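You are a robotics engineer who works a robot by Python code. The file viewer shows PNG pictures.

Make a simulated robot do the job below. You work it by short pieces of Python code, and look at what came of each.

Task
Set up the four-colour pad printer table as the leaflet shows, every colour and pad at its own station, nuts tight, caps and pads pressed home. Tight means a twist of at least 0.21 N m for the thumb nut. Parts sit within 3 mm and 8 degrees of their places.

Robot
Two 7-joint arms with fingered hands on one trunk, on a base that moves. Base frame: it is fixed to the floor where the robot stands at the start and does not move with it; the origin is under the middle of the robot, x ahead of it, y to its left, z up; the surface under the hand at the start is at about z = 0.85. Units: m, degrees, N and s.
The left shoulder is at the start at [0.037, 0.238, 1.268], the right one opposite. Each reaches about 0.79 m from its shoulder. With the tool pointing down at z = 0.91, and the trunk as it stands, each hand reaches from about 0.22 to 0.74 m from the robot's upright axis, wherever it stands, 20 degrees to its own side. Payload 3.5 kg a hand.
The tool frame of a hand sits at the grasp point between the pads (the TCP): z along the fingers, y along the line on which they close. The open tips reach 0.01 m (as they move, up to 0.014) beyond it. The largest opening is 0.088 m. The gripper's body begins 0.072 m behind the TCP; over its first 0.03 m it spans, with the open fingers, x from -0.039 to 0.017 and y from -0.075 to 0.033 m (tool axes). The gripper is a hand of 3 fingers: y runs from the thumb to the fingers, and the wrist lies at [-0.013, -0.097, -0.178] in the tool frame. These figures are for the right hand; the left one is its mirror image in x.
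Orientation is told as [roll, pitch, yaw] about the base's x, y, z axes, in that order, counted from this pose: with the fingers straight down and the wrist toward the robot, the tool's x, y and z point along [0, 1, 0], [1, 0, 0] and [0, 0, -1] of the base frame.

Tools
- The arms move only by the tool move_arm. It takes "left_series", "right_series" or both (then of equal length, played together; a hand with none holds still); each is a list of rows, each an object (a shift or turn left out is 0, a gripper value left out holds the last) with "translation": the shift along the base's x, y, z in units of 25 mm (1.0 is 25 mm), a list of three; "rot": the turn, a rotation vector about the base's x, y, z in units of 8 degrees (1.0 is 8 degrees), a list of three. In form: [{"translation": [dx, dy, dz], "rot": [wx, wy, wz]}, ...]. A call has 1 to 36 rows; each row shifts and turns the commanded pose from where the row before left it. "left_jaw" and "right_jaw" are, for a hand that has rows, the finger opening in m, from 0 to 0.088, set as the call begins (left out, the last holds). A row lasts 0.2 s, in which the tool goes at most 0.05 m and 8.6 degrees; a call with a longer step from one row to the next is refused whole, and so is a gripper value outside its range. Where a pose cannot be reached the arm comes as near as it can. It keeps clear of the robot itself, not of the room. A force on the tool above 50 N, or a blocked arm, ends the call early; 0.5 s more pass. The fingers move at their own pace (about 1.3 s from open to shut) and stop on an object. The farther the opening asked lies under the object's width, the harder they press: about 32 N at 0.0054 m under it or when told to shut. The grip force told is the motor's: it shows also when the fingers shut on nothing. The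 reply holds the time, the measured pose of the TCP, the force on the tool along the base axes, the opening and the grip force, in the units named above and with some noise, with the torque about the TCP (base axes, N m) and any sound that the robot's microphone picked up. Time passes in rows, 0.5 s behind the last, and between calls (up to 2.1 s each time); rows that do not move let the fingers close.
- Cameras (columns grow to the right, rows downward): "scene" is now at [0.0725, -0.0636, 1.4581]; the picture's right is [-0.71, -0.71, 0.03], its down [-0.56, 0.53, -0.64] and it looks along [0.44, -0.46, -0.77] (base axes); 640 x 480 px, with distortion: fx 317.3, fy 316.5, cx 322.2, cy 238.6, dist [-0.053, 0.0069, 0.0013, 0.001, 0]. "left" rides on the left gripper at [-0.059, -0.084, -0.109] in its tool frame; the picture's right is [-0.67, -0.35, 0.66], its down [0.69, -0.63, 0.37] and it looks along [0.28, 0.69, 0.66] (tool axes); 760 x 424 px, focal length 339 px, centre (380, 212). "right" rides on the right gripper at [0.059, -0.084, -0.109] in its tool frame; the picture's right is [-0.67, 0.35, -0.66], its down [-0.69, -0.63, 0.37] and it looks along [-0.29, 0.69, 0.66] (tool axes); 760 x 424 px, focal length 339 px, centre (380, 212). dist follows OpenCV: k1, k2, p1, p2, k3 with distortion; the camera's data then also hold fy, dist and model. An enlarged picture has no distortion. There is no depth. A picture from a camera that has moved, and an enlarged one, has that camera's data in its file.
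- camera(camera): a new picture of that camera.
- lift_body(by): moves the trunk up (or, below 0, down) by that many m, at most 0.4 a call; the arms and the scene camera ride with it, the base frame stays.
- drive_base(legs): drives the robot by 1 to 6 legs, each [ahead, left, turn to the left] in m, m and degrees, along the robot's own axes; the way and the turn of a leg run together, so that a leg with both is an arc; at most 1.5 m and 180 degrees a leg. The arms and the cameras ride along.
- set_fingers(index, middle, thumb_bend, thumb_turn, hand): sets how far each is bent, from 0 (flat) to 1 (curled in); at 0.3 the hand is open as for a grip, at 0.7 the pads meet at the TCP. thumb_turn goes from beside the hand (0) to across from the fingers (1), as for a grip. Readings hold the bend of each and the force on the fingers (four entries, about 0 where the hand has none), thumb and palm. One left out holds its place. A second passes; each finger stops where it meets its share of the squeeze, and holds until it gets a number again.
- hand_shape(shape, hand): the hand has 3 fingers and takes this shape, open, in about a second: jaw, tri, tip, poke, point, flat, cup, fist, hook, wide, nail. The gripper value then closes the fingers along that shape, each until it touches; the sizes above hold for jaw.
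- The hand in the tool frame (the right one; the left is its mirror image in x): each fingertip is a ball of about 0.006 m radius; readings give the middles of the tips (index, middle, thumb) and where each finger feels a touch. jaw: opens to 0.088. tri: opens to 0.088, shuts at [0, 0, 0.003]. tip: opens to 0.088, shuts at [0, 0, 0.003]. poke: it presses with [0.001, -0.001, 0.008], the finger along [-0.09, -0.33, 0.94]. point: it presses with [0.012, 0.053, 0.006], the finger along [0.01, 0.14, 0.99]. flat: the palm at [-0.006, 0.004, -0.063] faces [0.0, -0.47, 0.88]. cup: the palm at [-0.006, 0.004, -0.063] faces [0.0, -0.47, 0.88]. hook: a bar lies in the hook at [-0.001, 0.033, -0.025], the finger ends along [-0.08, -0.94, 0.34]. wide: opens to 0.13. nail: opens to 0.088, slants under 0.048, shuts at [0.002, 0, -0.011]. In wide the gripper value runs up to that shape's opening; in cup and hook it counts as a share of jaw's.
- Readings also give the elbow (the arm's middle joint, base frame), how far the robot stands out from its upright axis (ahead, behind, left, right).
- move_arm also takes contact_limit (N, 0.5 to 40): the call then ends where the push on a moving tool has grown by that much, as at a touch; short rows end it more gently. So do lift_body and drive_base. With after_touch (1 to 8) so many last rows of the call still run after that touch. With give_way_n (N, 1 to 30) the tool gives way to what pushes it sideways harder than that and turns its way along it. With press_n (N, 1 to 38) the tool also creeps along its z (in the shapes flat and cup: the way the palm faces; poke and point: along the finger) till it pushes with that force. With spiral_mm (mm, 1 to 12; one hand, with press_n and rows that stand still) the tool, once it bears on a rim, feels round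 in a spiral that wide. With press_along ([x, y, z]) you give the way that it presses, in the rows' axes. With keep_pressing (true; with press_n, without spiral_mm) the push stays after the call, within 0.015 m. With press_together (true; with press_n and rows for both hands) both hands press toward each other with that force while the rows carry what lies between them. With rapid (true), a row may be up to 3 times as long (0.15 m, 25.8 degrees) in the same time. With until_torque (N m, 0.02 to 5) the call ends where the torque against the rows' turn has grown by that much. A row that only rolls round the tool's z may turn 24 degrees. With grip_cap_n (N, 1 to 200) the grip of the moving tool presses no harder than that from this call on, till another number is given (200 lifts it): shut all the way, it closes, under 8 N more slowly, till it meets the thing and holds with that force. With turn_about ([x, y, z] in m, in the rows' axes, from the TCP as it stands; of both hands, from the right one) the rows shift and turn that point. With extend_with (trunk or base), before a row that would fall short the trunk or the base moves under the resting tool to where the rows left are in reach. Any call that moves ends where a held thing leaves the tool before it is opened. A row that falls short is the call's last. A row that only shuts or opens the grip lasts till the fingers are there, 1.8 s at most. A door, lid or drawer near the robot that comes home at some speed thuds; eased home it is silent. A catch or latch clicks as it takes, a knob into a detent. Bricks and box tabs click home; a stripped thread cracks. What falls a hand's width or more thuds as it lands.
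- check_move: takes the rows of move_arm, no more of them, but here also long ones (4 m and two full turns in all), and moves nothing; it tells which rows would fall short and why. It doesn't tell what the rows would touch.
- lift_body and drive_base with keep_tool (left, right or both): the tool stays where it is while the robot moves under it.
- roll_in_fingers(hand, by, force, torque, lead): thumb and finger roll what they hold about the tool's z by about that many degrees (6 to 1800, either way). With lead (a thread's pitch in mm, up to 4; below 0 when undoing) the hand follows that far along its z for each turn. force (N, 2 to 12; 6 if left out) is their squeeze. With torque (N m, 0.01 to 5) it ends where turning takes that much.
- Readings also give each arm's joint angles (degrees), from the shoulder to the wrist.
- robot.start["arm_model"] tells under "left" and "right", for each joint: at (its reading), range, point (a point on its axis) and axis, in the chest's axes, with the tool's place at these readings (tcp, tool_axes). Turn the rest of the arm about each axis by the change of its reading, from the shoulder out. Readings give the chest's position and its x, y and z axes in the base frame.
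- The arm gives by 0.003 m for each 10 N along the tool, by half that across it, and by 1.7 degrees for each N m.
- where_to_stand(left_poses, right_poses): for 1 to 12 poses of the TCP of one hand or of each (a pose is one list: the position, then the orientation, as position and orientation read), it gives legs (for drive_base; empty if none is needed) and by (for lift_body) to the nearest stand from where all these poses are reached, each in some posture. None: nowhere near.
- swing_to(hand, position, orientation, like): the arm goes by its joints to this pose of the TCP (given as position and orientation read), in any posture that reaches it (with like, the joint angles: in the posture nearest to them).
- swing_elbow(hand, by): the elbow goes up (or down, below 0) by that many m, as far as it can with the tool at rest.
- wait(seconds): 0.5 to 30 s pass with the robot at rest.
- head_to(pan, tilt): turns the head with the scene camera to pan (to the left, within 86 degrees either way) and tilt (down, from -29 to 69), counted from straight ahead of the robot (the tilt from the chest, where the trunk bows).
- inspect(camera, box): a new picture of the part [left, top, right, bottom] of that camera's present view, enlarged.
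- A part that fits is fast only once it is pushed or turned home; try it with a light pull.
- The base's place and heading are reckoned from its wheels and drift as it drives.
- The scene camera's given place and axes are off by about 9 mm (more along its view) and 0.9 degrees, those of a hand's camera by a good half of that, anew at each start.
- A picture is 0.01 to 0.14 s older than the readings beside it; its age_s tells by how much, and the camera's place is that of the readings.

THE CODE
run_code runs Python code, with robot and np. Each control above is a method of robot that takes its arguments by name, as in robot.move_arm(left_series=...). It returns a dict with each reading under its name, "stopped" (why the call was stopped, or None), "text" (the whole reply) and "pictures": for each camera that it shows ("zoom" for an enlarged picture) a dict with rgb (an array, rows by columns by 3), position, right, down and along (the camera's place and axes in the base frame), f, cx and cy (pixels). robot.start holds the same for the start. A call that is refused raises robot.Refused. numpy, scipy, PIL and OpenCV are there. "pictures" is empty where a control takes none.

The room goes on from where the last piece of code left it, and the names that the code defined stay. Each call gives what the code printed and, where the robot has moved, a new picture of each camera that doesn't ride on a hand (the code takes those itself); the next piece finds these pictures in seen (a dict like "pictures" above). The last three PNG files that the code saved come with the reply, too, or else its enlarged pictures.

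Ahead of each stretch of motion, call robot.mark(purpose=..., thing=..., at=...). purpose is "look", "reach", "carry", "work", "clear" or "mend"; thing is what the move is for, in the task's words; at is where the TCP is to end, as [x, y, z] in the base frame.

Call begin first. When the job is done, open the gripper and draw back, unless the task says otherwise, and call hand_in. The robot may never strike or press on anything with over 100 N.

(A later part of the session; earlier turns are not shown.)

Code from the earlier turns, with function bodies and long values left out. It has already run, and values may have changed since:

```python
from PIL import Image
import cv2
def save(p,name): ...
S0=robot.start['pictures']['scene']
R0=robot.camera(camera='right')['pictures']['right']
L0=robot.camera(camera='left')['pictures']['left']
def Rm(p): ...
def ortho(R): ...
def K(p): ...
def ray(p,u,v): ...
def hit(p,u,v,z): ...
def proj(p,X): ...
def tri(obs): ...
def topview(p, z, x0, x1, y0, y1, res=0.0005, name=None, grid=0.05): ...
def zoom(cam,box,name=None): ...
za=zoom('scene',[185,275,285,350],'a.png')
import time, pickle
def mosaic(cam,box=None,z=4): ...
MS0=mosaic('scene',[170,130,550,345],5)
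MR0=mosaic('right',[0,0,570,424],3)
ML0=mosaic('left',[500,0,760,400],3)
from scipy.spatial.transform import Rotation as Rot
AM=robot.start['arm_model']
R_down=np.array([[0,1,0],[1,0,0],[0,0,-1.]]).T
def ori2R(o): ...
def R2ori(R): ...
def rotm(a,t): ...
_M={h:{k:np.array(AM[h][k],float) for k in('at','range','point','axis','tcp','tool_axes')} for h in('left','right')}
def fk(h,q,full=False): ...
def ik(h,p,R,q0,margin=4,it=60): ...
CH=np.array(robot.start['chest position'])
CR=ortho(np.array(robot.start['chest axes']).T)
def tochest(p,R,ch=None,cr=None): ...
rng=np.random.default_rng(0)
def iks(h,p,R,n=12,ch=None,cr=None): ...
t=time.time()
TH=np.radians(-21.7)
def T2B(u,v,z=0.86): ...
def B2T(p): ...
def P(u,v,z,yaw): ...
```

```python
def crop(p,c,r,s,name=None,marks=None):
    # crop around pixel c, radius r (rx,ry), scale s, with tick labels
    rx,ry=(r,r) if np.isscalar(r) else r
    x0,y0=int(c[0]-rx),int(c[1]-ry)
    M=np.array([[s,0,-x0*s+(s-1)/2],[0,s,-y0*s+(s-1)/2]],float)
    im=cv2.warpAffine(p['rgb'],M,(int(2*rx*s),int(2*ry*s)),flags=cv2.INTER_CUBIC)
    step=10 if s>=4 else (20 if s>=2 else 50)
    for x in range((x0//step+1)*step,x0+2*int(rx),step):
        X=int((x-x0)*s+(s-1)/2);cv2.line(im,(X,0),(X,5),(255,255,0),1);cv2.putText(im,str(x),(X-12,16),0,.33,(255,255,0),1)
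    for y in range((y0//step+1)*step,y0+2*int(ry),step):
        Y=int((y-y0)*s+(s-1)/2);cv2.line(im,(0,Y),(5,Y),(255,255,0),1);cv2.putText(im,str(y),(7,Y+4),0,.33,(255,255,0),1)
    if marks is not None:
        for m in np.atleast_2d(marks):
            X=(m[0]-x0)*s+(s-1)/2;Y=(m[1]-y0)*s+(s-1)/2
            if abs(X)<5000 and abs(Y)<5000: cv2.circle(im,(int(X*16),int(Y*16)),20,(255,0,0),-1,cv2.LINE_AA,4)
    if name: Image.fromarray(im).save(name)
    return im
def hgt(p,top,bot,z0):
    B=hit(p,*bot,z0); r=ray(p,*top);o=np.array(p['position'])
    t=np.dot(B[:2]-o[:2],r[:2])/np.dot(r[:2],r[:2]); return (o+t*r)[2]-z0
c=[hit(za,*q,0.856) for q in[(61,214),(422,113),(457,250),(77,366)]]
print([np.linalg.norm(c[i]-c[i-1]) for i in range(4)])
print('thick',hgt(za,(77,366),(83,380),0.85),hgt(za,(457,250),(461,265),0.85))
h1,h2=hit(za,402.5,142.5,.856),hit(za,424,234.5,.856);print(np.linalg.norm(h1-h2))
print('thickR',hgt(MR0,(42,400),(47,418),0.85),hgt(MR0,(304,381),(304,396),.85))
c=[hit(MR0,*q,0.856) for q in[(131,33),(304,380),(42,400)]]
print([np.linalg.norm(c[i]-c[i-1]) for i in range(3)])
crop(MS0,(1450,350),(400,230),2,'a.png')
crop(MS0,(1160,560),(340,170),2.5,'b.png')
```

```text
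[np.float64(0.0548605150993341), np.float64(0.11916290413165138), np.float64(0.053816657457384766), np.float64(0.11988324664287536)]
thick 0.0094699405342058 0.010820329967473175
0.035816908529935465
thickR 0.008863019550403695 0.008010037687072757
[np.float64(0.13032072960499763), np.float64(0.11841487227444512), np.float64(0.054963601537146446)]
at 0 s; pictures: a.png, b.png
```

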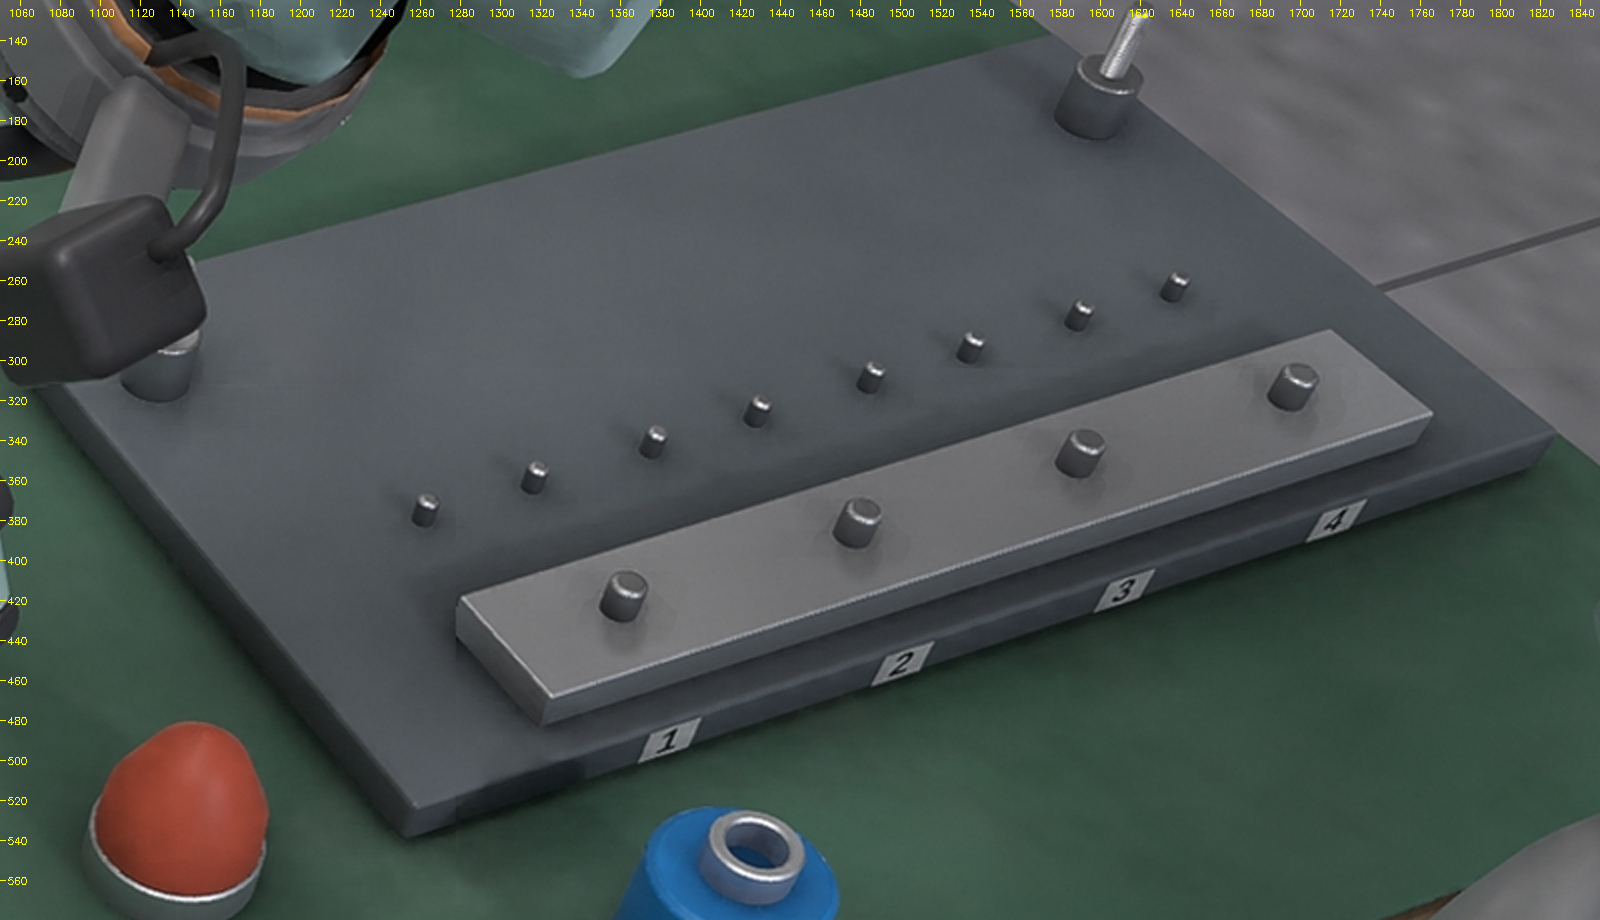

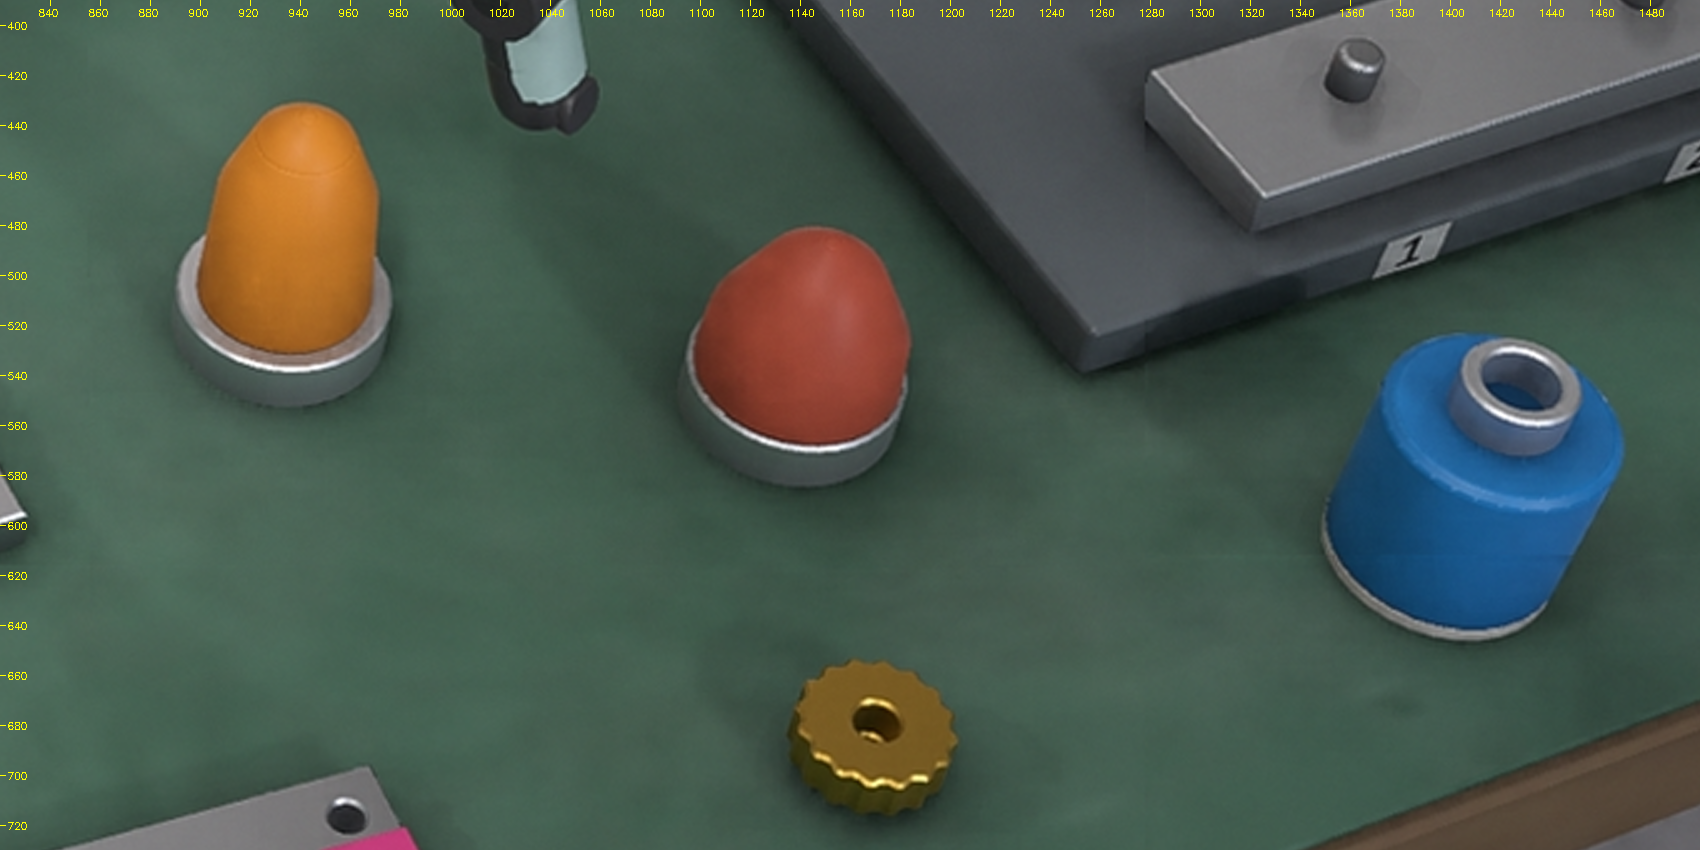

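```python
for x in(0.55,0.6,0.63,0.66,0.69,0.72,0.75,0.8,0.85):
    r=robot.where_to_stand(left_poses=[[x,0.24,0.86,0,0,0]]);print(x,r['text'].replace('\n',' '))
for x in(0.62,0.70,0.78,0.86):
    r=robot.check_move(left_series=[{'translation':[(x-0.463)/0.025,(0.24+0.045)/0.025,(0.86-1.097)/0.025]}]);print(x,r['text'])
print([np.round(hit(S0,*px,z),3) for px in[(320,450),(345,420)] for z in(1.25,1.0,0.85)])
print(B2T(hit(S0,337,163,0.85)),B2T(hit(MS0,888,207,0.85)),B2T(hit(MS0,747,55,0.85)))
```

```text
0.55 legs: [] by: 0.0
0.6 legs: [] by: -0.1
0.63 legs: [] by: -0.2
0.66 legs: [] by: -0.2
0.69 legs: [[0.075, 0.0, 0.0]] by: -0.1
0.72 legs: [[0.075, 0.0, 0.0]] by: -0.2
0.75 legs: [[0.075, 0.0, 0.0]] by: -0.2
0.8 legs: [[0.15, 0.0, 0.0]] by: -0.2
0.85 legs: [[0.15, 0.075, 0.0]] by: -0.3
0.62 every row is in reach
left fingertips at the last pose, as now bent (base frame): [[0.669, 0.236, 0.86], [0.67, 0.25, 0.859], [0.57, 0.241, 0.861]]
0.7 left hand would fall short: row 1 (row 1: the arm is stretched; short by 0.029 m and 0.0 degrees; the last pose is in reach with the trunk moved by -0.15 m; with extend_with the robot looks for a place from which the rows are in reach)
left fingertips at the last pose, as now bent (base frame): [[0.749, 0.236, 0.86], [0.75, 0.25, 0.859], [0.65, 0.241, 0.861]]
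0.78 left hand would fall short: row 1 (row 1: the arm is stretched; short by 0.126 m and 0.0 degrees; the last pose is in reach with the trunk moved by -0.25 m; with extend_with the robot looks for a place from which the rows are in reach)
left fingertips at the last pose, as now bent (base frame): [[0.829, 0.236, 0.86], [0.83, 0.25, 0.859], [0.73, 0.241, 0.861]]
0.86 left hand would fall short: row 1 (row 1: the arm is stretched; short by 0.215 m and 0.0 degrees; no clear posture reaches the last pose from here; it does with the base 0.1 m ahead and 0.0 to the left and the trunk moved by -0.3; with extend_with the robot looks for a place from which the rows are in reach)
left fingertips at the last pose, as now bent (base frame): [[0.909, 0.236, 0.86], [0.91, 0.25, 0.859], [0.81, 0.241, 0.861]]
[array([ 0.083, -0.08 ,  1.25 ]), array([ 0.096, -0.1  ,  1.   ]), array([ 0.103, -0.112,  0.85 ]), array([ 0.083, -0.101,  1.25 ]), array([ 0.097, -0.146,  1.   ]), array([ 0.104, -0.173,  0.85 ])]
[ 0.80968916 -0.40926576  0.85      ] [ 0.78035643 -0.4202964   0.85      ] [ 0.96254995 -0.40254595  0.85      ]
at 0 s; pictures: scene
```

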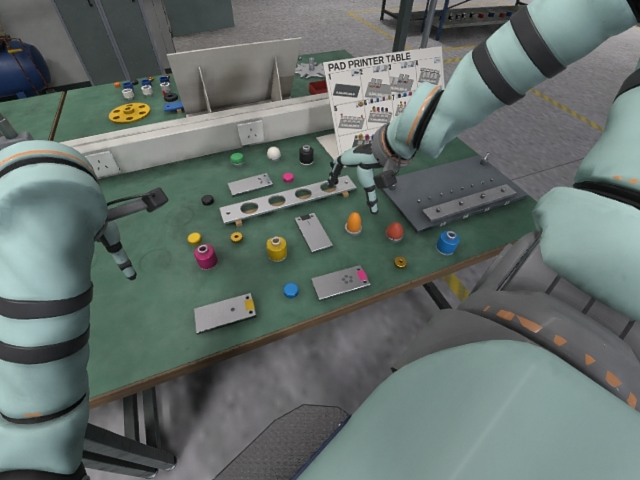

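```python
import re
for x in np.arange(0.64,0.86,0.015):
    r=robot.check_move(left_series=[{'translation':[(x-0.463)/0.025,(0.24+0.045)/0.025,(0.86-1.097)/0.025]}])
    m=re.search(r'in reach with the trunk moved by (-?[\d.]+)',r['text']);print(round(x,3),m.group(1) if m else r['text'][:60])
print(r.keys())
m=_M['left'];print(np.linalg.norm(m['point'][3]-m['point'][1]),np.linalg.norm(m['point'][5]-m['point'][3]))
# max shoulder-wrist distance
best=max((np.linalg.norm(fk('left',[50,-10,-25,a,53,-150,99],True)[2][5]-m['point'][1]),a) for a in range(2,60,2));print(best)
```

```text
0.64 every row is in reach
left fingertips at the last pose, as n
0.655 every row is in reach
left fingertips at the last pose, as n
0.67 every row is in reach
left fingertips at the last pose, as n
0.685 -0.1
0.7 -0.15
0.715 -0.15
0.73 -0.2
0.745 -0.2
0.76 -0.25
0.775 -0.25
0.79 -0.3
0.805 -0.25
0.82 -0.25
0.835 -0.3
0.85 left hand would fall short: row 1 (row 1: the arm is stretch
dict_keys(['stopped', 'text', 'left hand would fall short', 'left fingertips at the last pose, as now bent (base frame)', 'pictures'])
0.30251991669971084 0.28737983575748666
(np.float64(0.5898714700628773), 12)
at 0 s; pictures: scene
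```

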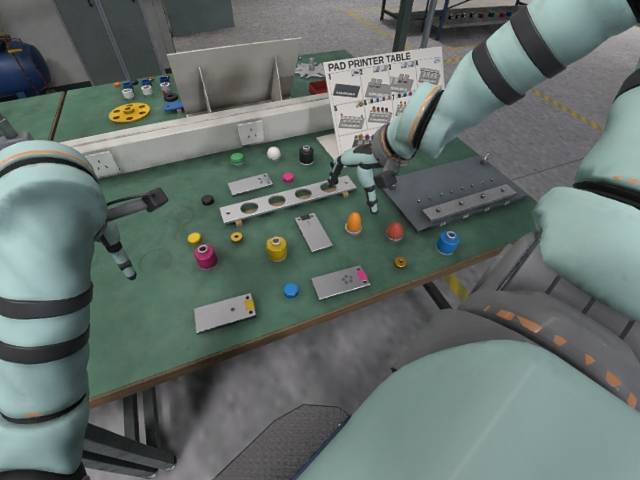

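```python
def fkb(h,Q):
    m=_M[h];N=len(Q);R=np.tile(np.eye(3),(N,1,1));t=np.zeros((N,3));pts=np.zeros((N,7,3));axs=np.zeros((N,7,3))
    for i in range(7):
        a=m['axis'][i]/np.linalg.norm(m['axis'][i]);pts[:,i]=R@m['point'][i]+t;axs[:,i]=R@a
        Kx=np.array([[0,-a[2],a[1]],[a[2],0,-a[0]],[-a[1],a[0],0]]);th=np.radians(Q[:,i]-m['at'][i])
        Ri=np.eye(3)+np.sin(th)[:,None,None]*Kx+(1-np.cos(th))[:,None,None]*(Kx@Kx)
        ti=m['point'][i]-Ri@m['point'][i]
        t=np.einsum('nij,nj->ni',R,ti)+t;R=R@Ri
    return R@m['tcp']+t,R@ortho(m['tool_axes'].T),pts,axs
def ikb(h,Pc,Rc,Q0,margin=5,it=40):
    m=_M[h];Q=Q0.copy();lo=m['range'][:,0]+margin;hi=m['range'][:,1]-margin
    for k in range(it):
        p,R,pts,axs=fkb(h,Q)
        e=np.c_[Pc-p,0.3*Rot.from_matrix(Rc@R.transpose(0,2,1)).as_rotvec()]
        J=np.concatenate([np.cross(axs,p[:,None]-pts),0.3*axs],2).transpose(0,2,1)
        free=np.ones(Q.shape,bool)
        for _ in range(2):
            Jf=J*free[:,None,:];dq=np.einsum('nji,nj->ni',Jf,np.linalg.solve(Jf@Jf.transpose(0,2,1)+2e-4*np.eye(6),e[...,None])[...,0])
            free&=~(((Q<=lo)&(dq<0))|((Q>=hi)&(dq>0)))
        dq=np.degrees(dq);s=np.minimum(1,25/np.maximum(1e-9,np.abs(dq).max(1)))
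        Q=np.clip(Q+dq*s[:,None],lo,hi)
    p,R,pts,axs=fkb(h,Q)
    e=np.c_[Pc-p,0.3*Rot.from_matrix(Rc@R.transpose(0,2,1)).as_rotvec()]
    return Q,np.linalg.norm(e,axis=1),pts
def sols(h,p,R,ch=None,cr=None,n=200):
    ch=CH if ch is None else ch; cr=CR if cr is None else cr
    pc,Rc=tochest(p,R,ch,cr);m=_M[h]
    Q,e,pts=ikb(h,np.tile(pc,(n,1)),np.tile(Rc,(n,1,1)),rng.uniform(m['range'][:,0],m['range'][:,1],(n,7)))
    ok=e<1e-3
    return Q[ok],pts[ok,3]@cr.T+ch
np.set_printoptions(precision=4,suppress=True,linewidth=170)
ch15=CH+[0,0,-0.15]
for p,yaw in[([0.3,0.5,0.86],0),([0.3,0.25,0.86],0),([0.48,-0.08,0.88],-85),([0.48,-0.25,0.88],-85),([0.68,0.35,0.86],0)]:
    Q,E=sols('left',p,ori2R([0,0,yaw]),ch15)
    print(p,yaw,len(Q))
    o=np.argsort(E[:,2])
    for i in o[::max(1,len(o)//9)]: print('   ',np.round(Q[i]),np.round(E[i],2))
```

```text
[0.3, 0.5, 0.86] 0 153
    [  12.   16.   59.  122.   97. -151.   27.] [0.09 0.34 0.84]
    [  -3.   27.   48.  122.   92. -126.   25.] [0.02 0.4  0.85]
    [ 67.   7. 106. 123.  81. 159.   6.] [0.31 0.25 0.99]
    [-36.  66.  32. 120.  87. -66.  25.] [-0.08  0.51  1.03]
    [ 115.  134. -142.  121.   82.  -35.   22.] [-0.06  0.52  1.16]
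    [  95.  128. -129.  122.   79.  -24.   26.] [-0.04  0.52  1.2 ]
    [112.  41. 140. 121.  92.  85.  10.] [0.3  0.34 1.24]
    [115.  45. 142. 121.  93.  78.  10.] [0.29 0.35 1.26]
    [-12. 131. -42. 121. 107.  13.   3.] [0.07 0.48 1.29]
[0.3, 0.25, 0.86] 0 0
[0.48, -0.08, 0.88] -85 86
    [  52.  -13.   -5.   75.   74. -122.   -5.] [0.25 0.13 0.93]
    [  52.  -15.   -1.   75.   71. -124.   -6.] [0.25 0.12 0.93]
    [  52.  -18.    2.   75.   69. -126.   -8.] [0.24 0.11 0.93]
    [  57.    5.  -29.   75. -155.  102.  115.] [0.29 0.21 0.96]
    [ 64.  15. -44.  76.  97. -87.  -2.] [0.31 0.24 0.99]
    [ 76.  24. -66.  76. 109. -66.  -7.] [0.34 0.26 1.06]
    [ 90.  28. -89.  76. 125. -47. -17.] [0.34 0.26 1.13]
    [ 103.   25. -109.   76.  -47.   34.  127.] [0.34 0.23 1.19]
    [ 116.   18. -131.   76.    6.   30.   93.] [0.32 0.18 1.23]
    [ 122.   12. -142.   75. -132.  -34.  -88.] [0.31 0.15 1.25]
[0.48, -0.25, 0.88] -85 0
[0.68, 0.35, 0.86] 0 122
    [ 59.  19.  22.  45.  31. -81.  10.] [0.31 0.3  0.99]
    [ 58.  28.   1.  45.  47. -78.  18.] [0.3  0.33 1.  ]
    [ 58.  35. -16.  45.  60. -73.  23.] [0.3  0.35 1.01]
    [  59.   37.  -22.   45. -156.   71.  165.] [0.3  0.36 1.02]
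    [ 75.   6.  79.  46. 123.  74. 121.] [0.33 0.23 1.04]
    [ 85.   6. 105.  46. 106.  65. 116.] [0.34 0.21 1.08]
    [ 93.  11. 131.  46. -63. -53. -38.] [0.34 0.22 1.12]
    [ 96.  13. 141.  46. -73. -48. -41.] [0.35 0.23 1.13]
    [  94.   44. -135.   46.  151.  -27.    7.] [0.32 0.35 1.16]
    [  96.   42. -142.   45.  -30.   26.  167.] [0.33 0.34 1.16]
at 0 s; pictures: none, as the robot has not moved
```

```python
zt=0.85
pts0={'baseFL':(1257,522,.012),'baseFR':(1827,337,.012),'baseBR':(1576,138,.012),
'pin1':(1262,378,.012),'pin2':(1316,362,.012),'pin3':(1376,344,.012),'pin4':(1428,328,.012),'pin5':(1485,311,.012),'pin6':(1535,296,.012),'pin7':(1589,280,.012),'pin8':(1637,266,.012),
'stud1':(1360,423,.024),'stud4':(1695,318,.024),'postR':(1596,177,.012),'postL':(1128,308,.012),
'plY':(286,936,.009),'plM':(871,782,.009),'plK':(734,529,.009),'plC':(416,290,.009),
'barL':(305,435,.025),'barR':(897,281,.025),'barH1':(411,408,.025),'barH4':(808,305,.025),
'nut1':(346,553,.011),'nut2':(1170,679,.011),'cupM':(175,615,.052),'cupY':(545,575,.052),'cupC':(1428,544,.052),'cupK':(696,105,.052),
'capY':(131,559,.012),'capC':(621,815,.012),'capM':(606,250,.012),'capK':(198,359,.012),
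'padO':(933,512,.01),'padR':(1139,540,.01),'padG':(351,173,.01),'padW':(534,147,.01),
'edge1':(335,1105,0),'edge2':(1790,557,0),'redge1':(1460,45,0),'redge2':(1878,375,0)}
TP={}
for k,(a,b,h) in pts0.items():
    X=hit(MS0,a,b,zt+h);TP[k]=B2T(X);print(k,X,TP[k])
zl=zoom('scene',[400,260,500,335],'a.png')
```

```text
baseFL [ 0.2617 -0.6167  0.862 ] [ 0.4711 -0.4762  0.862 ]
baseFR [ 0.1157 -0.9714  0.862 ] [ 0.4667 -0.8597  0.862 ]
baseBR [ 0.3059 -1.0425  0.862 ] [ 0.6697 -0.8555  0.862 ]
pin1 [ 0.3195 -0.707   0.862 ] [ 0.5583 -0.5388  0.862 ]
pin2 [ 0.306  -0.7397  0.862 ] [ 0.5578 -0.5741  0.862 ]
pin3 [ 0.2908 -0.777   0.862 ] [ 0.5575 -0.6144  0.862 ]
pin4 [ 0.2775 -0.8104  0.862 ] [ 0.5575 -0.6504  0.862 ]
pin5 [ 0.2623 -0.8475  0.862 ] [ 0.5571 -0.6904  0.862 ]
pin6 [ 0.2488 -0.8808  0.862 ] [ 0.5568 -0.7264  0.862 ]
pin7 [ 0.2337 -0.9174  0.862 ] [ 0.5564 -0.7659  0.862 ]
pin8 [ 0.22   -0.9504  0.862 ] [ 0.5558 -0.8017  0.862 ]
stud1 [ 0.2596 -0.7031  0.874 ] [ 0.5012 -0.5573  0.874 ]
stud4 [ 0.1734 -0.9137  0.874 ] [ 0.499  -0.7849  0.874 ]
postR [ 0.2776 -1.0135  0.862 ] [ 0.6326 -0.839   0.862 ]
postL [ 0.4049 -0.6995  0.862 ] [ 0.6349 -0.5002  0.862 ]
plY [ 0.4103 -0.1412  0.859 ] [0.4334 0.0205 0.859 ]
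plM [ 0.2943 -0.3662  0.859 ] [ 0.4088 -0.2315  0.859 ]
plK [ 0.4419 -0.4247  0.859 ] [ 0.5676 -0.2313  0.859 ]
plC [ 0.6945 -0.4185  0.859 ] [ 0.8    -0.1321  0.859 ]
barL [ 0.6267 -0.3018  0.875 ] [ 0.6938 -0.0487  0.875 ]
barR [ 0.501  -0.6086  0.875 ] [ 0.6906 -0.3802  0.875 ]
barH1 [ 0.6057 -0.352   0.875 ] [ 0.6929 -0.1031  0.875 ]
barH4 [ 0.5212 -0.5578  0.875 ] [ 0.6905 -0.3255  0.875 ]
nut1 [ 0.5597 -0.2763  0.861 ] [ 0.6222 -0.0498  0.861 ]
nut2 [ 0.2348 -0.5062  0.861 ] [ 0.4053 -0.3835  0.861 ]
cupM [ 0.5482 -0.1875  0.902 ] [0.5787 0.0284 0.902 ]
cupY [ 0.4543 -0.3184  0.902 ] [ 0.5398 -0.1278  0.902 ]
cupC [ 0.1856 -0.6264  0.902 ] [ 0.404  -0.5134  0.902 ]
cupK [ 0.6709 -0.6139  0.902 ] [ 0.8504 -0.3223  0.902 ]
capY [ 0.6266 -0.1995  0.862 ] [0.656  0.0463 0.862 ]
capC [ 0.3567 -0.2752  0.862 ] [ 0.4332 -0.1238  0.862 ]
capM [ 0.6449 -0.5175  0.862 ] [ 0.7905 -0.2424  0.862 ]
capK [ 0.7257 -0.2982  0.862 ] [ 0.7845 -0.0087  0.862 ]
padO [ 0.3802 -0.5046  0.86  ] [ 0.5398 -0.3283  0.86  ]
padR [ 0.2966 -0.5653  0.86  ] [ 0.4846 -0.4156  0.86  ]
padG [ 0.8066 -0.454   0.86  ] [ 0.9173 -0.1235  0.86  ]
padW [ 0.7518 -0.5515  0.86  ] [ 0.9024 -0.2344  0.86  ]
edge1 [ 0.3427 -0.1158  0.85  ] [0.3612 0.0191 0.85  ]
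edge2 [ 0.0621 -0.8069  0.85  ] [ 0.3561 -0.7268  0.85  ]
redge1 [ 0.4189 -1.1036  0.85  ] [ 0.7973 -0.8705  0.85  ]
redge2 [ 0.0833 -0.9789  0.85  ] [ 0.4393 -0.8788  0.85  ]
at 0 s; pictures: a.png
```

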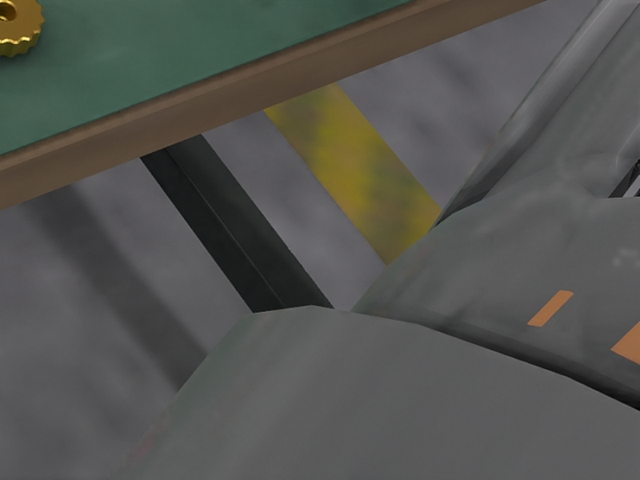

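```python
SV=[-0.557,-0.632,-0.708,-0.784]
def swd(h,st,by,u,v,z,yaw):
    su,sv,hd=st;c,s=np.cos(np.radians(hd)),np.sin(np.radians(hd));sg=1 if h=='left' else -1
    S=np.array([su+0.037*c-0.238*sg*s,sv+0.037*s+0.238*sg*c,1.268+by])
    W=np.array([u,v,z])+ori2R([0,0,yaw])@np.array([0.013*sg,-0.097,-0.178])
    return np.linalg.norm(W-S)
ops={'plY':[((.433,.02,.858),0),((.60,SV[0],.87),-90)],'plM':[((.409,-.24,.858),0),((.60,SV[1],.87),-90)],
'plC':[((.80,-.14,.858),0),((.60,SV[2],.87),-90)],'plK':[((.578,-.231,.858),90),((.60,SV[3],.87),-90)],
'bar':[((.692,-.214,.87),0),((.634,-.67,.89),0)]}
rounds={'nut1':((.622,-.05),(.634,-.5,.91)),'nut2':((.405,-.383),(.634,-.839,.91)),
'cupY':((.54,-.128),(.634,SV[0],.91)),'cupM':((.579,.028),(.634,SV[1],.91)),'cupC':((.404,-.513),(.634,SV[2],.91)),'cupK':((.85,-.322),(.634,SV[3],.91)),
'capY':((.656,.046),(.634,SV[0],.93)),'capM':((.79,-.242),(.634,SV[1],.93)),'capC':((.433,-.124),(.634,SV[2],.93)),'capK':((.785,-.009),(.634,SV[3],.93)),
'padR':((.485,-.416),(.5,SV[0],.885)),'padW':((.902,-.234),(.5,SV[1],.885)),'padG':((.917,-.124),(.5,SV[2],.885)),'padO':((.54,-.328),(.5,SV[3],.885))}
def evalst(st,by):
    res={}
    for k,o in ops.items():
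        res[k]={h:max(swd(h,st,by,*p,y) for p,y in o) for h in('left','right')}
    for k,(a,b) in rounds.items():
        res[k]={h:max(min(swd(h,st,by,*p,y) for y in range(-75,76,15)) for p in((*a,.865),b)) for h in('left','right')}
    return res
for st in[(.14,-.49,-12),(.14,-.49,-20),(.16,-.48,-20),(.14,-.46,-28),(.17,-.5,-12)]:
    r=evalst(st,-0.1);print(st,' '.join('%s:%.2f/%.2f'%(k,v['left'],v['right']) for k,v in r.items()))
    print('  near plM',swd('left',st,-0.1,.409,-.24,.858,0),swd('left',st,0,.409,-.24,.858,0))
```

```text
(0.14, -0.49, -12) plY:0.45/0.78 plM:0.49/0.53 plC:0.53/0.83 plK:0.59/0.63 bar:0.51/0.70 nut1:0.38/0.75 nut2:0.61/0.43 cupY:0.41/0.65 cupM:0.46/0.80 cupC:0.51/0.42 cupK:0.57/0.74 capY:0.45/0.85 capM:0.48/0.74 capC:0.51/0.60 capK:0.57/0.89 padR:0.32/0.40 padW:0.59/0.83 padG:0.62/0.91 padO:0.50/0.50
  near plM 0.1622098236028264 0.250423694712102
(0.14, -0.49, -20) plY:0.42/0.78 plM:0.46/0.54 plC:0.50/0.85 plK:0.56/0.65 bar:0.48/0.72 nut1:0.36/0.77 nut2:0.58/0.46 cupY:0.38/0.66 cupM:0.43/0.81 cupC:0.48/0.45 cupK:0.54/0.77 capY:0.44/0.87 capM:0.45/0.76 capC:0.48/0.61 capK:0.54/0.91 padR:0.29/0.42 padW:0.56/0.86 padG:0.59/0.93 padO:0.47/0.52
  near plM 0.1524659810145714 0.2442250506535635
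(0.16, -0.48, -20) plY:0.41/0.77 plM:0.45/0.52 plC:0.49/0.83 plK:0.55/0.63 bar:0.48/0.70 nut1:0.34/0.75 nut2:0.58/0.44 cupY:0.37/0.64 cupM:0.42/0.79 cupC:0.48/0.43 cupK:0.54/0.75 capY:0.41/0.85 capM:0.44/0.74 capC:0.47/0.59 capK:0.53/0.89 padR:0.29/0.40 padW:0.54/0.84 padG:0.57/0.91 padO:0.48/0.50
  near plM 0.14308212389686936 0.2384795466677155
(0.14, -0.46, -28) plY:0.40/0.76 plM:0.44/0.56 plC:0.49/0.85 plK:0.55/0.65 bar:0.48/0.72 nut1:0.33/0.76 nut2:0.58/0.50 cupY:0.37/0.65 cupM:0.42/0.80 cupC:0.47/0.48 cupK:0.53/0.78 capY:0.41/0.86 capM:0.43/0.77 capC:0.47/0.59 capK:0.53/0.90 padR:0.28/0.42 padW:0.54/0.87 padG:0.57/0.94 padO:0.47/0.52
  near plM 0.14072648757942322 0.23707371070289843
(0.17, -0.5, -12) plY:0.42/0.78 plM:0.46/0.53 plC:0.51/0.81 plK:0.56/0.61 bar:0.48/0.69 nut1:0.36/0.75 nut2:0.59/0.40 cupY:0.38/0.64 cupM:0.43/0.79 cupC:0.48/0.39 cupK:0.54/0.72 capY:0.43/0.84 capM:0.46/0.72 capC:0.48/0.59 capK:0.54/0.88 padR:0.29/0.39 padW:0.56/0.81 padG:0.59/0.89 padO:0.48/0.48
  near plM 0.15129562308103608 0.24349613048974508
at 0 s; pictures: none, as the robot has not moved
```

```python
def T2R(st,u,v):
    c,s=np.cos(np.radians(st[2])),np.sin(np.radians(st[2]));du,dv=u-st[0],v-st[1]
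    return np.array([c*du+s*dv,-s*du+c*dv])
st=(.145,-.485,-20)
def chk(h,cur,poses):
    p=np.array(cur[0]);R=cur[1];rows=[]
    for q,Rq in poses:
        rows.append({'translation':list((np.array(q)-p)/0.025),'rot':list(np.degrees(Rot.from_matrix(Rq@R.T).as_rotvec())/8)});p=np.array(q);R=Rq
    return robot.check_move(**{h+'_series':rows})['text']
curL=(robot.start['left_position'],ori2R([0,0,0]))
def RP(u,v,z,yaw): return (list(T2R(st,u,v))+[z],ori2R([0,0,yaw-st[2]]))
seq=[RP(.433,.02,.98,0),RP(.433,.02,.858,0),RP(.433,.02,.96,0),RP(.6,SV[0],.96,-90),RP(.6,SV[0],.87,-90),RP(.6,SV[0],.96,-90),RP(.409,-.232,.96,0),RP(.409,-.232,.858,0),RP(.409,-.232,.96,0),RP(.6,SV[1],.87,-90)]
for s in seq: print(np.round(s[0],3))
print(chk('left',curL,seq))
for s in(seq[1],seq[7],seq[6],seq[4]):
    Q,E=sols('left',*s);o=np.argsort(E[:,2]);print(s[0],len(Q))
    for i in o[::max(1,len(o)//7)]: print('   ',np.round(Q[i]),np.round(E[i],2))
```

```text
[0.098 0.573 0.98 ]
[0.098 0.573 0.858]
[0.098 0.573 0.96 ]
[0.452 0.088 0.96 ]
[0.452 0.088 0.87 ]
[0.452 0.088 0.96 ]
[0.162 0.328 0.96 ]
[0.162 0.328 0.858]
[0.162 0.328 0.96 ]
[0.478 0.017 0.87 ]
left hand would fall short: row 1, 2, 3, 4, 7, 8, 9, 10 (row 1: joint 4 at its end (1 is at the shoulder); short by 0.506 m and 14.0 degrees; another posture of the arm reaches the last pose; with extend_with the robot looks for a place from which the rows are in reach)
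left fingertips at the last pose, as now bent (base frame): [[0.49, -0.029, 0.87], [0.504, -0.025, 0.869], [0.461, 0.066, 0.871]]
[np.float64(0.09791130240687895), np.float64(0.5730465747746764), 0.858] 117
    [   0.    1.   92.  110.   77. -118.  -23.] [0.01 0.27 0.96]
    [ -20.    4.   70.  109. -159.   96.  104.] [-0.09  0.29  0.98]
    [ 41.  22. 137. 108. 117. 141.  12.] [0.21 0.35 1.05]
    [-55.  36.  32. 108.  79. -42.  -6.] [-0.22  0.4   1.14]
    [  46.  105. -142.  108.   95.   54.  -14.] [0.05 0.54 1.32]
    [  45.  105. -141.  108.  -56.  -54. -165.] [0.04 0.54 1.32]
    [  30.  106. -124.  109.  -57.  -51. -167.] [0.04 0.54 1.32]
    [-30. 106. -60. 109. 100.  46. -15.] [0.01 0.54 1.32]
[np.float64(0.16154775562608564), np.float64(0.32803555089681136), 0.858] 12
    [148. 142. 136. 136. 132.  71. -96.] [-0.05  0.51  1.21]
    [148. 142. 136. 136. 132.  71. -96.] [-0.05  0.51  1.21]
    [151. 141. 133. 136. 131.  72. -95.] [-0.04  0.51  1.21]
    [153. 140. 131. 136.  -8. -73. 128.] [-0.04  0.51  1.21]
    [164. 136. 118. 135.  -7. -77. 135.] [-0.01  0.52  1.22]
    [165. 136. 118. 135. 130.  77. -88.] [-0.    0.52  1.22]
    [165. 136. 118. 135. 130.  77. -88.] [-0.    0.52  1.22]
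    [165. 136. 118. 135. 130.  77. -88.] [-0.    0.52  1.22]
    [165. 136. 118. 135. 130.  77. -88.] [-0.    0.52  1.22]
    [165. 136. 118. 135. 130.  77. -88.] [-0.    0.52  1.22]
    [165. 136. 118. 135. 130.  77. -88.] [-0.    0.52  1.22]
    [165. 136. 118. 135.  -7. -77. 136.] [-0.    0.52  1.22]
[np.float64(0.16154775562608564), np.float64(0.32803555089681136), 0.96] 0
[np.float64(0.45218559277703646), np.float64(0.08796129651659379), 0.87] 114
    [  22.   -2.   -1.   89.   66. -108.  -23.] [0.15 0.22 0.99]
    [  24.  -15.   14.   89.   56. -116.  -32.] [0.15 0.16 1.  ]
    [  25.  -18.   18.   89.   54. -118.  -34.] [0.15 0.15 1.  ]
    [  41.   39.  -53.   90. -127.   60.  138.] [0.23 0.39 1.09]
    [  82.   43. -115.   90.  -75.   10.  153.] [0.32 0.35 1.25]
    [  90.   39. -127.   90.   17.    4.   73.] [0.33 0.33 1.28]
    [  92.   36. -132.   90. -118.   -7. -143.] [0.34 0.31 1.29]
    [  97.   32. -140.   90.   76.   14.   18.] [0.34 0.29 1.3 ]
at 0 s; pictures: scene
```

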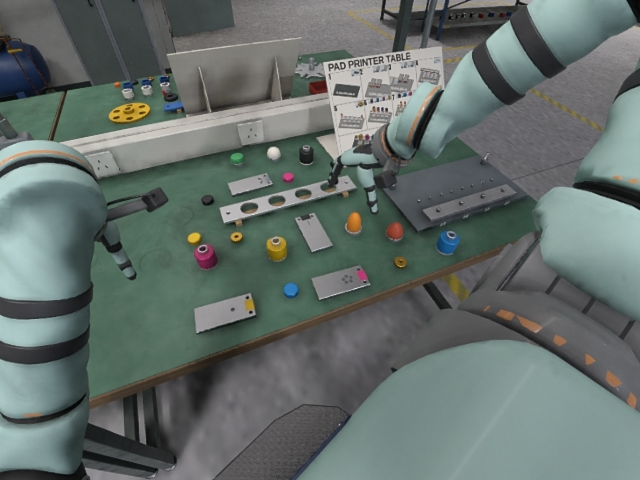

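```python
src=r'''
import numpy as np, cv2
from scipy.spatial.transform import Rotation as Rot
from scipy.optimize import least_squares
from scipy.ndimage import map_coordinates
from PIL import Image
PR={}   # value
PRI={}  # prior (mean,sigma)
VIEWS={}
OBJ={}  # name -> dict(kind, mode='table'|'left'|'right')
OBS={}  # (view,obj)-> list of dict
def par(n,v,s=None):
    PR[n]=float(v)
    if s is not None: PRI[n]=(float(v),s)
def Rz(a): c,s=np.cos(a),np.sin(a); return np.array([[c,-s,0],[s,c,0],[0,0,1.]])
def rv(v): return cv2.Rodrigues(np.array(v,float))[0]
def orth(R): u,s,vt=np.linalg.svd(R); return u@vt
def g3(P,n): return np.array([P.get(n+'0',0.),P.get(n+'1',0.),P.get(n+'2',0.)])
def standT(P,s):
    # reported base frame at stand s -> world
    R=Rz(P.get('st%s.a'%s,0.)); c=STC.get(s,np.zeros(3))
    return R, c-R@c+np.array([P.get('st%s.x'%s,0.),P.get('st%s.y'%s,0.),0])
STC={}
def campose(P,vn):
    v=VIEWS[vn];c=v['cam']
    R=v['R']@rv(g3(P,c+'.r')+g3(P,vn+'.r')); p=v['p']+v['R']@(g3(P,c+'.t')+g3(P,vn+'.t'))
    Rs,ts=standT(P,v['stand']); return Rs@R,Rs@p+ts
def objpose(P,on,vn=None):
    o=OBJ[on]
    if o['mode']=='table':
        z=P['zt']+P.get(on+'.z',0.)
        return rv([P.get(on+'.rx',0.),P.get(on+'.ry',0.),0])@Rz(P.get(on+'.a',0.)),np.array([P[on+'.x'],P[on+'.y'],z])
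    v=VIEWS[vn];pt,Rt=v['tcp'][o['mode']]
    if v['cam']==o['mode']:
        # the view's reading noise moves camera and hand together
        dR=v['R']@rv(g3(P,vn+'.r'))@v['R'].T; pt=v['p']+v['R']@g3(P,vn+'.t')+dR@(pt-v['p']); Rt=dR@Rt
    Rs,ts=standT(P,v['stand']);Rt=Rs@Rt;pt=Rs@pt+ts
    Rh,th=inhand(P,on)
    return Rt@Rh,pt+Rt@th
FLIP=np.array([[0,1,0],[1,0,0],[0,0,-1.]])
def inhand(P,on):
    # params given in the upright hand frame (X along tool y, Y along tool x, Z up)
    return FLIP@rv([P.get(on+'.rx',0.),P.get(on+'.ry',0.),0])@Rz(P.get(on+'.a',0.)),FLIP@np.array([P[on+'.x'],P[on+'.y'],P[on+'.z']])
KINDS={}
def seg(a,b,n=None,**k): return dict(t='s',a=np.array(a,float),b=np.array(b,float),n=None if n is None else np.array(n,float),**k)
def circ(c,r,vis='all',**k): return dict(t='c',c=np.array(c,float),r=r,vis=vis,**k)
def sil(c,r,z0,z1,side,**k): return dict(t='y',c=np.array([c[0],c[1],0.]),r=r,z0=z0,z1=z1,side=side,**k)
def rect(x0,x1,y0,y1,z,bottom=False,**k):
    c=[(x0,y0),(x1,y0),(x1,y1),(x0,y1)];ns=[(0,-1,0),(1,0,0),(0,1,0),(-1,0,0)]
    return [seg((*c[i],z),(*c[(i+1)%4],z),ns[i] if bottom else None,**k) for i in range(4)]
def cyl(c,r,z0,z1,**k): return [sil(c,r,z0,z1,1,**k),sil(c,r,z0,z1,-1,**k)]
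def ppts(pr,t,cl):
    if pr['t']=='s': return pr['a']+t[:,None]*(pr['b']-pr['a'])
    if pr['t']=='c': return pr['c']+pr['r']*np.stack([np.cos(t),np.sin(t),0*t],1)
    d=cl[:2]-pr['c'][:2];D=np.linalg.norm(d);a=np.arctan2(d[1],d[0])+pr['side']*np.arccos(min(1,pr['r']/D))
    return np.stack([pr['c'][0]+pr['r']*np.cos(a)+0*t,pr['c'][1]+pr['r']*np.sin(a)+0*t,pr['z0']+t*(pr['z1']-pr['z0'])],1)
def rel(P,vn,on):
    Rc,pc=campose(P,vn);Ro,po=objpose(P,on,vn)
    return Rc.T@Ro,Rc.T@(po-pc),Ro.T@(pc-po)
def pix(v,C): return np.stack([C[:,0]/C[:,2]*v['f']+v['cx'],C[:,1]/C[:,2]*v['f']+v['cy']],1)
def samples(pr,R,t,cl,v,step=5):
    if pr['t']=='c':
        d=cl[:2]-pr['c'][:2];a0=np.arctan2(d[1],d[0]);vis=pr['vis']
        lo,hi={'all':(0,2*np.pi),'near':(a0-1.35,a0+1.35),'far':(a0+np.pi-1.35,a0+np.pi+1.35),'side':(0,2*np.pi),'notfar':(a0-2.1,a0+2.1)}[vis]
    else:
        if pr['t']=='s' and pr['n'] is not None and np.dot(pr['n'],(cl-pr['a']))/np.linalg.norm(cl-pr['a'])<0.12: return np.zeros(0)
        lo,hi=(0.03,0.97) if pr['t']=='s' else (0.12,0.88)
    tt=np.linspace(lo,hi,120);C=ppts(pr,tt,cl)@R.T+t
    ok=C[:,2]>0.03
    if ok.sum()<3: return np.zeros(0)
    uv=pix(v,C);H,W=v['rgb'].shape[:2]
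    ok&=(uv[:,0]>4)&(uv[:,0]<W-5)&(uv[:,1]>4)&(uv[:,1]<H-5)
    if ok.sum()<3: return np.zeros(0)
    L=np.linalg.norm(np.diff(uv,axis=0),axis=1)[ok[1:]].sum()
    n=int(np.clip(L/step,3,40));tt=tt[ok]
    return tt[np.unique(np.linspace(0,len(tt)-1,n).astype(int))]
def measure(vn,on,rng_mm=2.0,P=None,thr=4,skip=()):
    P=PR if P is None else P
    v=VIEWS[vn];R,t,cl=rel(P,vn,on);out=[]
    if 'sm' not in v: v['sm']=cv2.GaussianBlur(v['rgb'],(0,0),0.8)
    H,W=v['rgb'].shape[:2]
    for i,pr in enumerate(KINDS[OBJ[on]['kind']](P)):
        if pr.get('tag') in skip or pr.get('tag') in OBJ[on].get('skip',()) or pr.get('draw'): continue
        tt=samples(pr,R,t,cl,v)
        if len(tt)==0: continue
        C=ppts(pr,tt,cl)@R.T+t;uv=pix(v,C);uv2=pix(v,ppts(pr,tt+1e-4,cl)@R.T+t)
        tg=uv2-uv;tg/=np.linalg.norm(tg,axis=1)[:,None]+1e-12;nr=np.stack([-tg[:,1],tg[:,0]],1)
        ppm=v['f']/C[:,2]/1000
        N=max(3,int(np.ceil(rng_mm*ppm.mean())));s=np.arange(-N-1,N+1.01,0.5)
        prof=0
        for k in(-1.5,0,1.5):
            X=uv[:,None]+s[None,:,None]*nr[:,None]+k*tg[:,None]
            prof=prof+cv2.remap(v['sm'],X[...,0].astype('f4'),X[...,1].astype('f4'),cv2.INTER_LINEAR,borderMode=cv2.BORDER_REPLICATE).astype(float)/3
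        G=np.linalg.norm(prof[:,2:]-prof[:,:-2],axis=2)/np.sqrt(3);ss=s[1:-1]
        G=cv2.GaussianBlur(G,(5,1),0.8)
        pk=np.zeros(G.shape,bool);pk[:,1:-1]=(G[:,1:-1]>=G[:,:-2])&(G[:,1:-1]>=G[:,2:])
        sc=np.where(pk&(G>thr*pr.get('thr',1)),np.sqrt(G)*np.exp(-0.5*(ss/(0.6*N))**2),0);j=sc.argmax(1);ii=np.arange(len(j));ok=sc[ii,j]>0
        j=np.clip(j,1,G.shape[1]-2);a,b,c=G[ii,j-1],G[ii,j],G[ii,j+1]
        d=ss[j]+0.5*np.clip(0.5*(a-c)/np.minimum(a-2*b+c,-1e-6),-1,1)
        m=uv+d[:,None]*nr
        if 'mask' in v: ok&=~v['mask'][np.clip(uv[:,1].astype(int),0,H-1),np.clip(uv[:,0].astype(int),0,W-1)]
        if ok.sum()>=2: out.append(dict(i=i,t=tt[ok],m=m[ok],n=nr[ok],w=pr.get('w',1.)*min(1,ok.sum()/6.)**.5*(ok.sum()/len(ok))**.5/np.sqrt(ok.sum()),ppm=ppm[ok]))
    OBS[(vn,on)]=out
def resid(P,key,raw=False,cache=None):
    vn,on=key;v=VIEWS[vn];R,t,cl=rel(P,vn,on);k=OBJ[on]['kind']
    if cache is not None and k in cache: prs=cache[k]
    else:
        prs=KINDS[k](P)
        if cache is not None: cache[k]=prs
    r=[];w=[]
    for o in OBS[key]:
        uv=pix(v,ppts(prs[o['i']],o['t'],cl)@R.T+t)
        e=((uv-o['m'])*o['n']).sum(1);sg=np.sqrt((0.15*o['ppm'])**2+0.4**2)
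        r.append(e/o['ppm'] if raw else e/sg);w.append(np.full(len(e),o['w']))
    if not r: return np.zeros(0),np.zeros(0)
    return np.concatenate(r),np.concatenate(w)
class Rec(dict):
    def __init__(s,d): super().__init__(d); s.used=set()
    def __getitem__(s,k): s.used.add(k); return dict.__getitem__(s,k)
    def get(s,k,d=None): s.used.add(k); return dict.get(s,k,d)
EXTRA=[]
def solve(keys,free,it=5,c=1.5,extra=()):
    free=[f for f in free if f in PR];idx={f:i for i,f in enumerate(free)};n=len(free)
    keys=[k for k in keys if OBS.get(k)]
    dep={}
    for k in keys:
        r=Rec(PR);resid(r,k);dep[k]=[f for f in r.used if f in idx]
    for _ in range(it):
        A=np.eye(n)*1e-3;b=np.zeros(n)
        for k in keys:
            if not dep[k]: continue
            r0,w=resid(PR,k);J=np.zeros((len(r0),len(dep[k])))
            for j,f in enumerate(dep[k]):
                o=PR[f];PR[f]=o+1e-6;J[:,j]=(resid(PR,k)[0]-r0)/1e-6;PR[f]=o
            W=w**2/(1+(r0/c)**2);ii=[idx[f] for f in dep[k]]
            A[np.ix_(ii,ii)]+=J.T@(J*W[:,None]);b[ii]-=J.T@(W*r0)
        for fn in list(extra):
            r=Rec(PR);r0=np.atleast_1d(fn(r));d=[f for f in r.used if f in idx]
            if not d: continue
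            J=np.zeros((len(r0),len(d)))
            for j,f in enumerate(d):
                o=PR[f];PR[f]=o+1e-6;J[:,j]=(np.atleast_1d(fn(PR))-r0)/1e-6;PR[f]=o
            ii=[idx[f] for f in d];A[np.ix_(ii,ii)]+=J.T@J;b[ii]-=J.T@r0
        for f in free:
            if f in PRI: m,s=PRI[f];A[idx[f],idx[f]]+=1/s**2;b[idx[f]]-=(PR[f]-m)/s**2
            else: A[idx[f],idx[f]]+=1/0.05**2
        d=np.linalg.solve(A,b)
        for f in free: PR[f]+=d[idx[f]]
        if np.abs(d).max()<3e-6: break
    return dict(zip(free,np.sqrt(np.diag(np.linalg.inv(A)))))
def names(*pre): return [f for f in PR if any(f.startswith(p) for p in pre)]
def fit(keys,free,rngs=(4,2,1,0.7),extra=(),it=4):
    for r in rngs:
        for k in keys: measure(*k,r)
        sd=solve(keys,free,it=it,c=max(1.2,r*1.5),extra=extra)
    return sd
def report(keys):
    for k in keys:
        if OBS.get(k):
            r,w=resid(PR,k,True);print(k,len(r),'med %.2f mm'%np.median(np.abs(r)),end='; ')
    print()
def overlay(vn,ons,name=None,size=900,pad=0.15,box=None,pts=True):
    v=VIEWS[vn];L=[];M=[]
    for on in ons:
        R,t,cl=rel(PR,vn,on)
        for pr in KINDS[OBJ[on]['kind']](PR):
            tt=samples(pr,R,t,cl,v,3)
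            if len(tt): L.append(pix(v,ppts(pr,tt,cl)@R.T+t))
        if pts: M+=[o['m'] for o in OBS.get((vn,on),[])]
    if not L: return np.zeros((10,10,3),np.uint8)
    if box is None:
        A=np.concatenate(L);lo,hi=A.min(0),A.max(0);d=(hi-lo).max()*pad;lo=lo-d;hi=hi+d
        lo=np.maximum(lo,0);hi=np.minimum(hi,v['rgb'].shape[1::-1])
    else: lo,hi=np.array(box[:2],float),np.array(box[2:],float)
    s=size/(hi-lo).max()
    im=cv2.warpAffine(v['rgb'],np.array([[s,0,-lo[0]*s],[0,s,-lo[1]*s]]),tuple(int(a) for a in(hi-lo)*s),flags=cv2.INTER_CUBIC)
    for l in L:
        for q in l: cv2.circle(im,tuple(int(a) for a in(q-lo)*s*16),14,(255,0,0),-1,cv2.LINE_AA,4)
    if name: Image.fromarray(im).save(name)
    return im
def sheet(ims,name,W=1800):
    rows=[];cur=[];w=0
    for im in ims:
        if w+im.shape[1]>W and cur: rows.append(cur);cur=[];w=0
        cur.append(im);w+=im.shape[1]+4
    rows.append(cur);H=sum(max(i.shape[0] for i in r)+4 for r in rows);WW=max(sum(i.shape[1]+4 for i in r) for r in rows)
    out=np.zeros((H,WW,3),np.uint8);y=0
    for r in rows:
        x=0
        for im in r: out[y:y+im.shape[0],x:x+im.shape[1]]=im;x+=im.shape[1]+4
        y+=max(i.shape[0] for i in r)+4
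    Image.fromarray(out).save(name)
def wray(vn,u,v_):
    v=VIEWS[vn];R,p=campose(PR,vn);r=R@np.array([(u-v['cx'])/v['f'],(v_-v['cy'])/v['f'],1.]);return p,r/np.linalg.norm(r)
def whit(vn,u,v_,z):
    p,r=wray(vn,u,v_);return p+r*(z-p[2])/r[2]
def wproj(vn,X,P=None):
    R,p=campose(PR if P is None else P,vn);return pix(VIEWS[vn],(np.atleast_2d(X)-p)@R).squeeze()
'''
open('ba.py','w').write(src);exec(src)
LAST=dict(robot.start);STAND=0
def tcp_of(r,h): return np.array(r[h+'_position']),ori2R(r[h+'_orientation'])
# nominal hand-camera mounts from the start readings
MOUNT={}
for h,p in(('left',L0),('right',R0)):
    pt,Rt=tcp_of(LAST,h);MOUNT[h]=(Rt.T@(p['position']-pt),Rt.T@ortho(Rm(p)));print(MOUNT[h])
def addview(n,p,cam):
    v=dict(rgb=p['rgb'],f=p['f'],cx=p['cx'],cy=p['cy'],p=np.array(p['position']),R=ortho(Rm(p)),cam=cam,stand=STAND,tcp={h:tcp_of(LAST,h) for h in('left','right')})
    if cam in MOUNT:
        Rt=v['R']@MOUNT[cam][1].T;v['tcp'][cam]=(v['p']-Rt@MOUNT[cam][0],Rt)
    VIEWS[n]=v
    for i in range(3): par(n+'.t%d'%i,0,0.00025);par(n+'.r%d'%i,0,np.radians(0.05))
addview('S0',MS0,'scene');addview('R0',MR0,'right');addview('L0',ML0,'left')
for c,st_,sr in(('scene',.006,.6),('left',.0035,.35),('right',.0035,.35)):
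    for i in range(3): par(c+'.t%d'%i,0,st_);par(c+'.r%d'%i,0,np.radians(sr))
par('zt',0.85,0.01)
save(ML0,'a.png')
```

```text
(array([-0.0599, -0.0834, -0.109 ]), array([[-0.6702,  0.6864,  0.2824],
       [-0.3495, -0.6275,  0.6958],
       [ 0.6548,  0.3676,  0.6604]]))
(array([ 0.0591, -0.0832, -0.1078]), array([[-0.6706, -0.6858, -0.2827],
       [ 0.3485, -0.6277,  0.6961],
       [-0.6548,  0.3683,  0.66  ]]))
at 0 s; pictures: a.png
```

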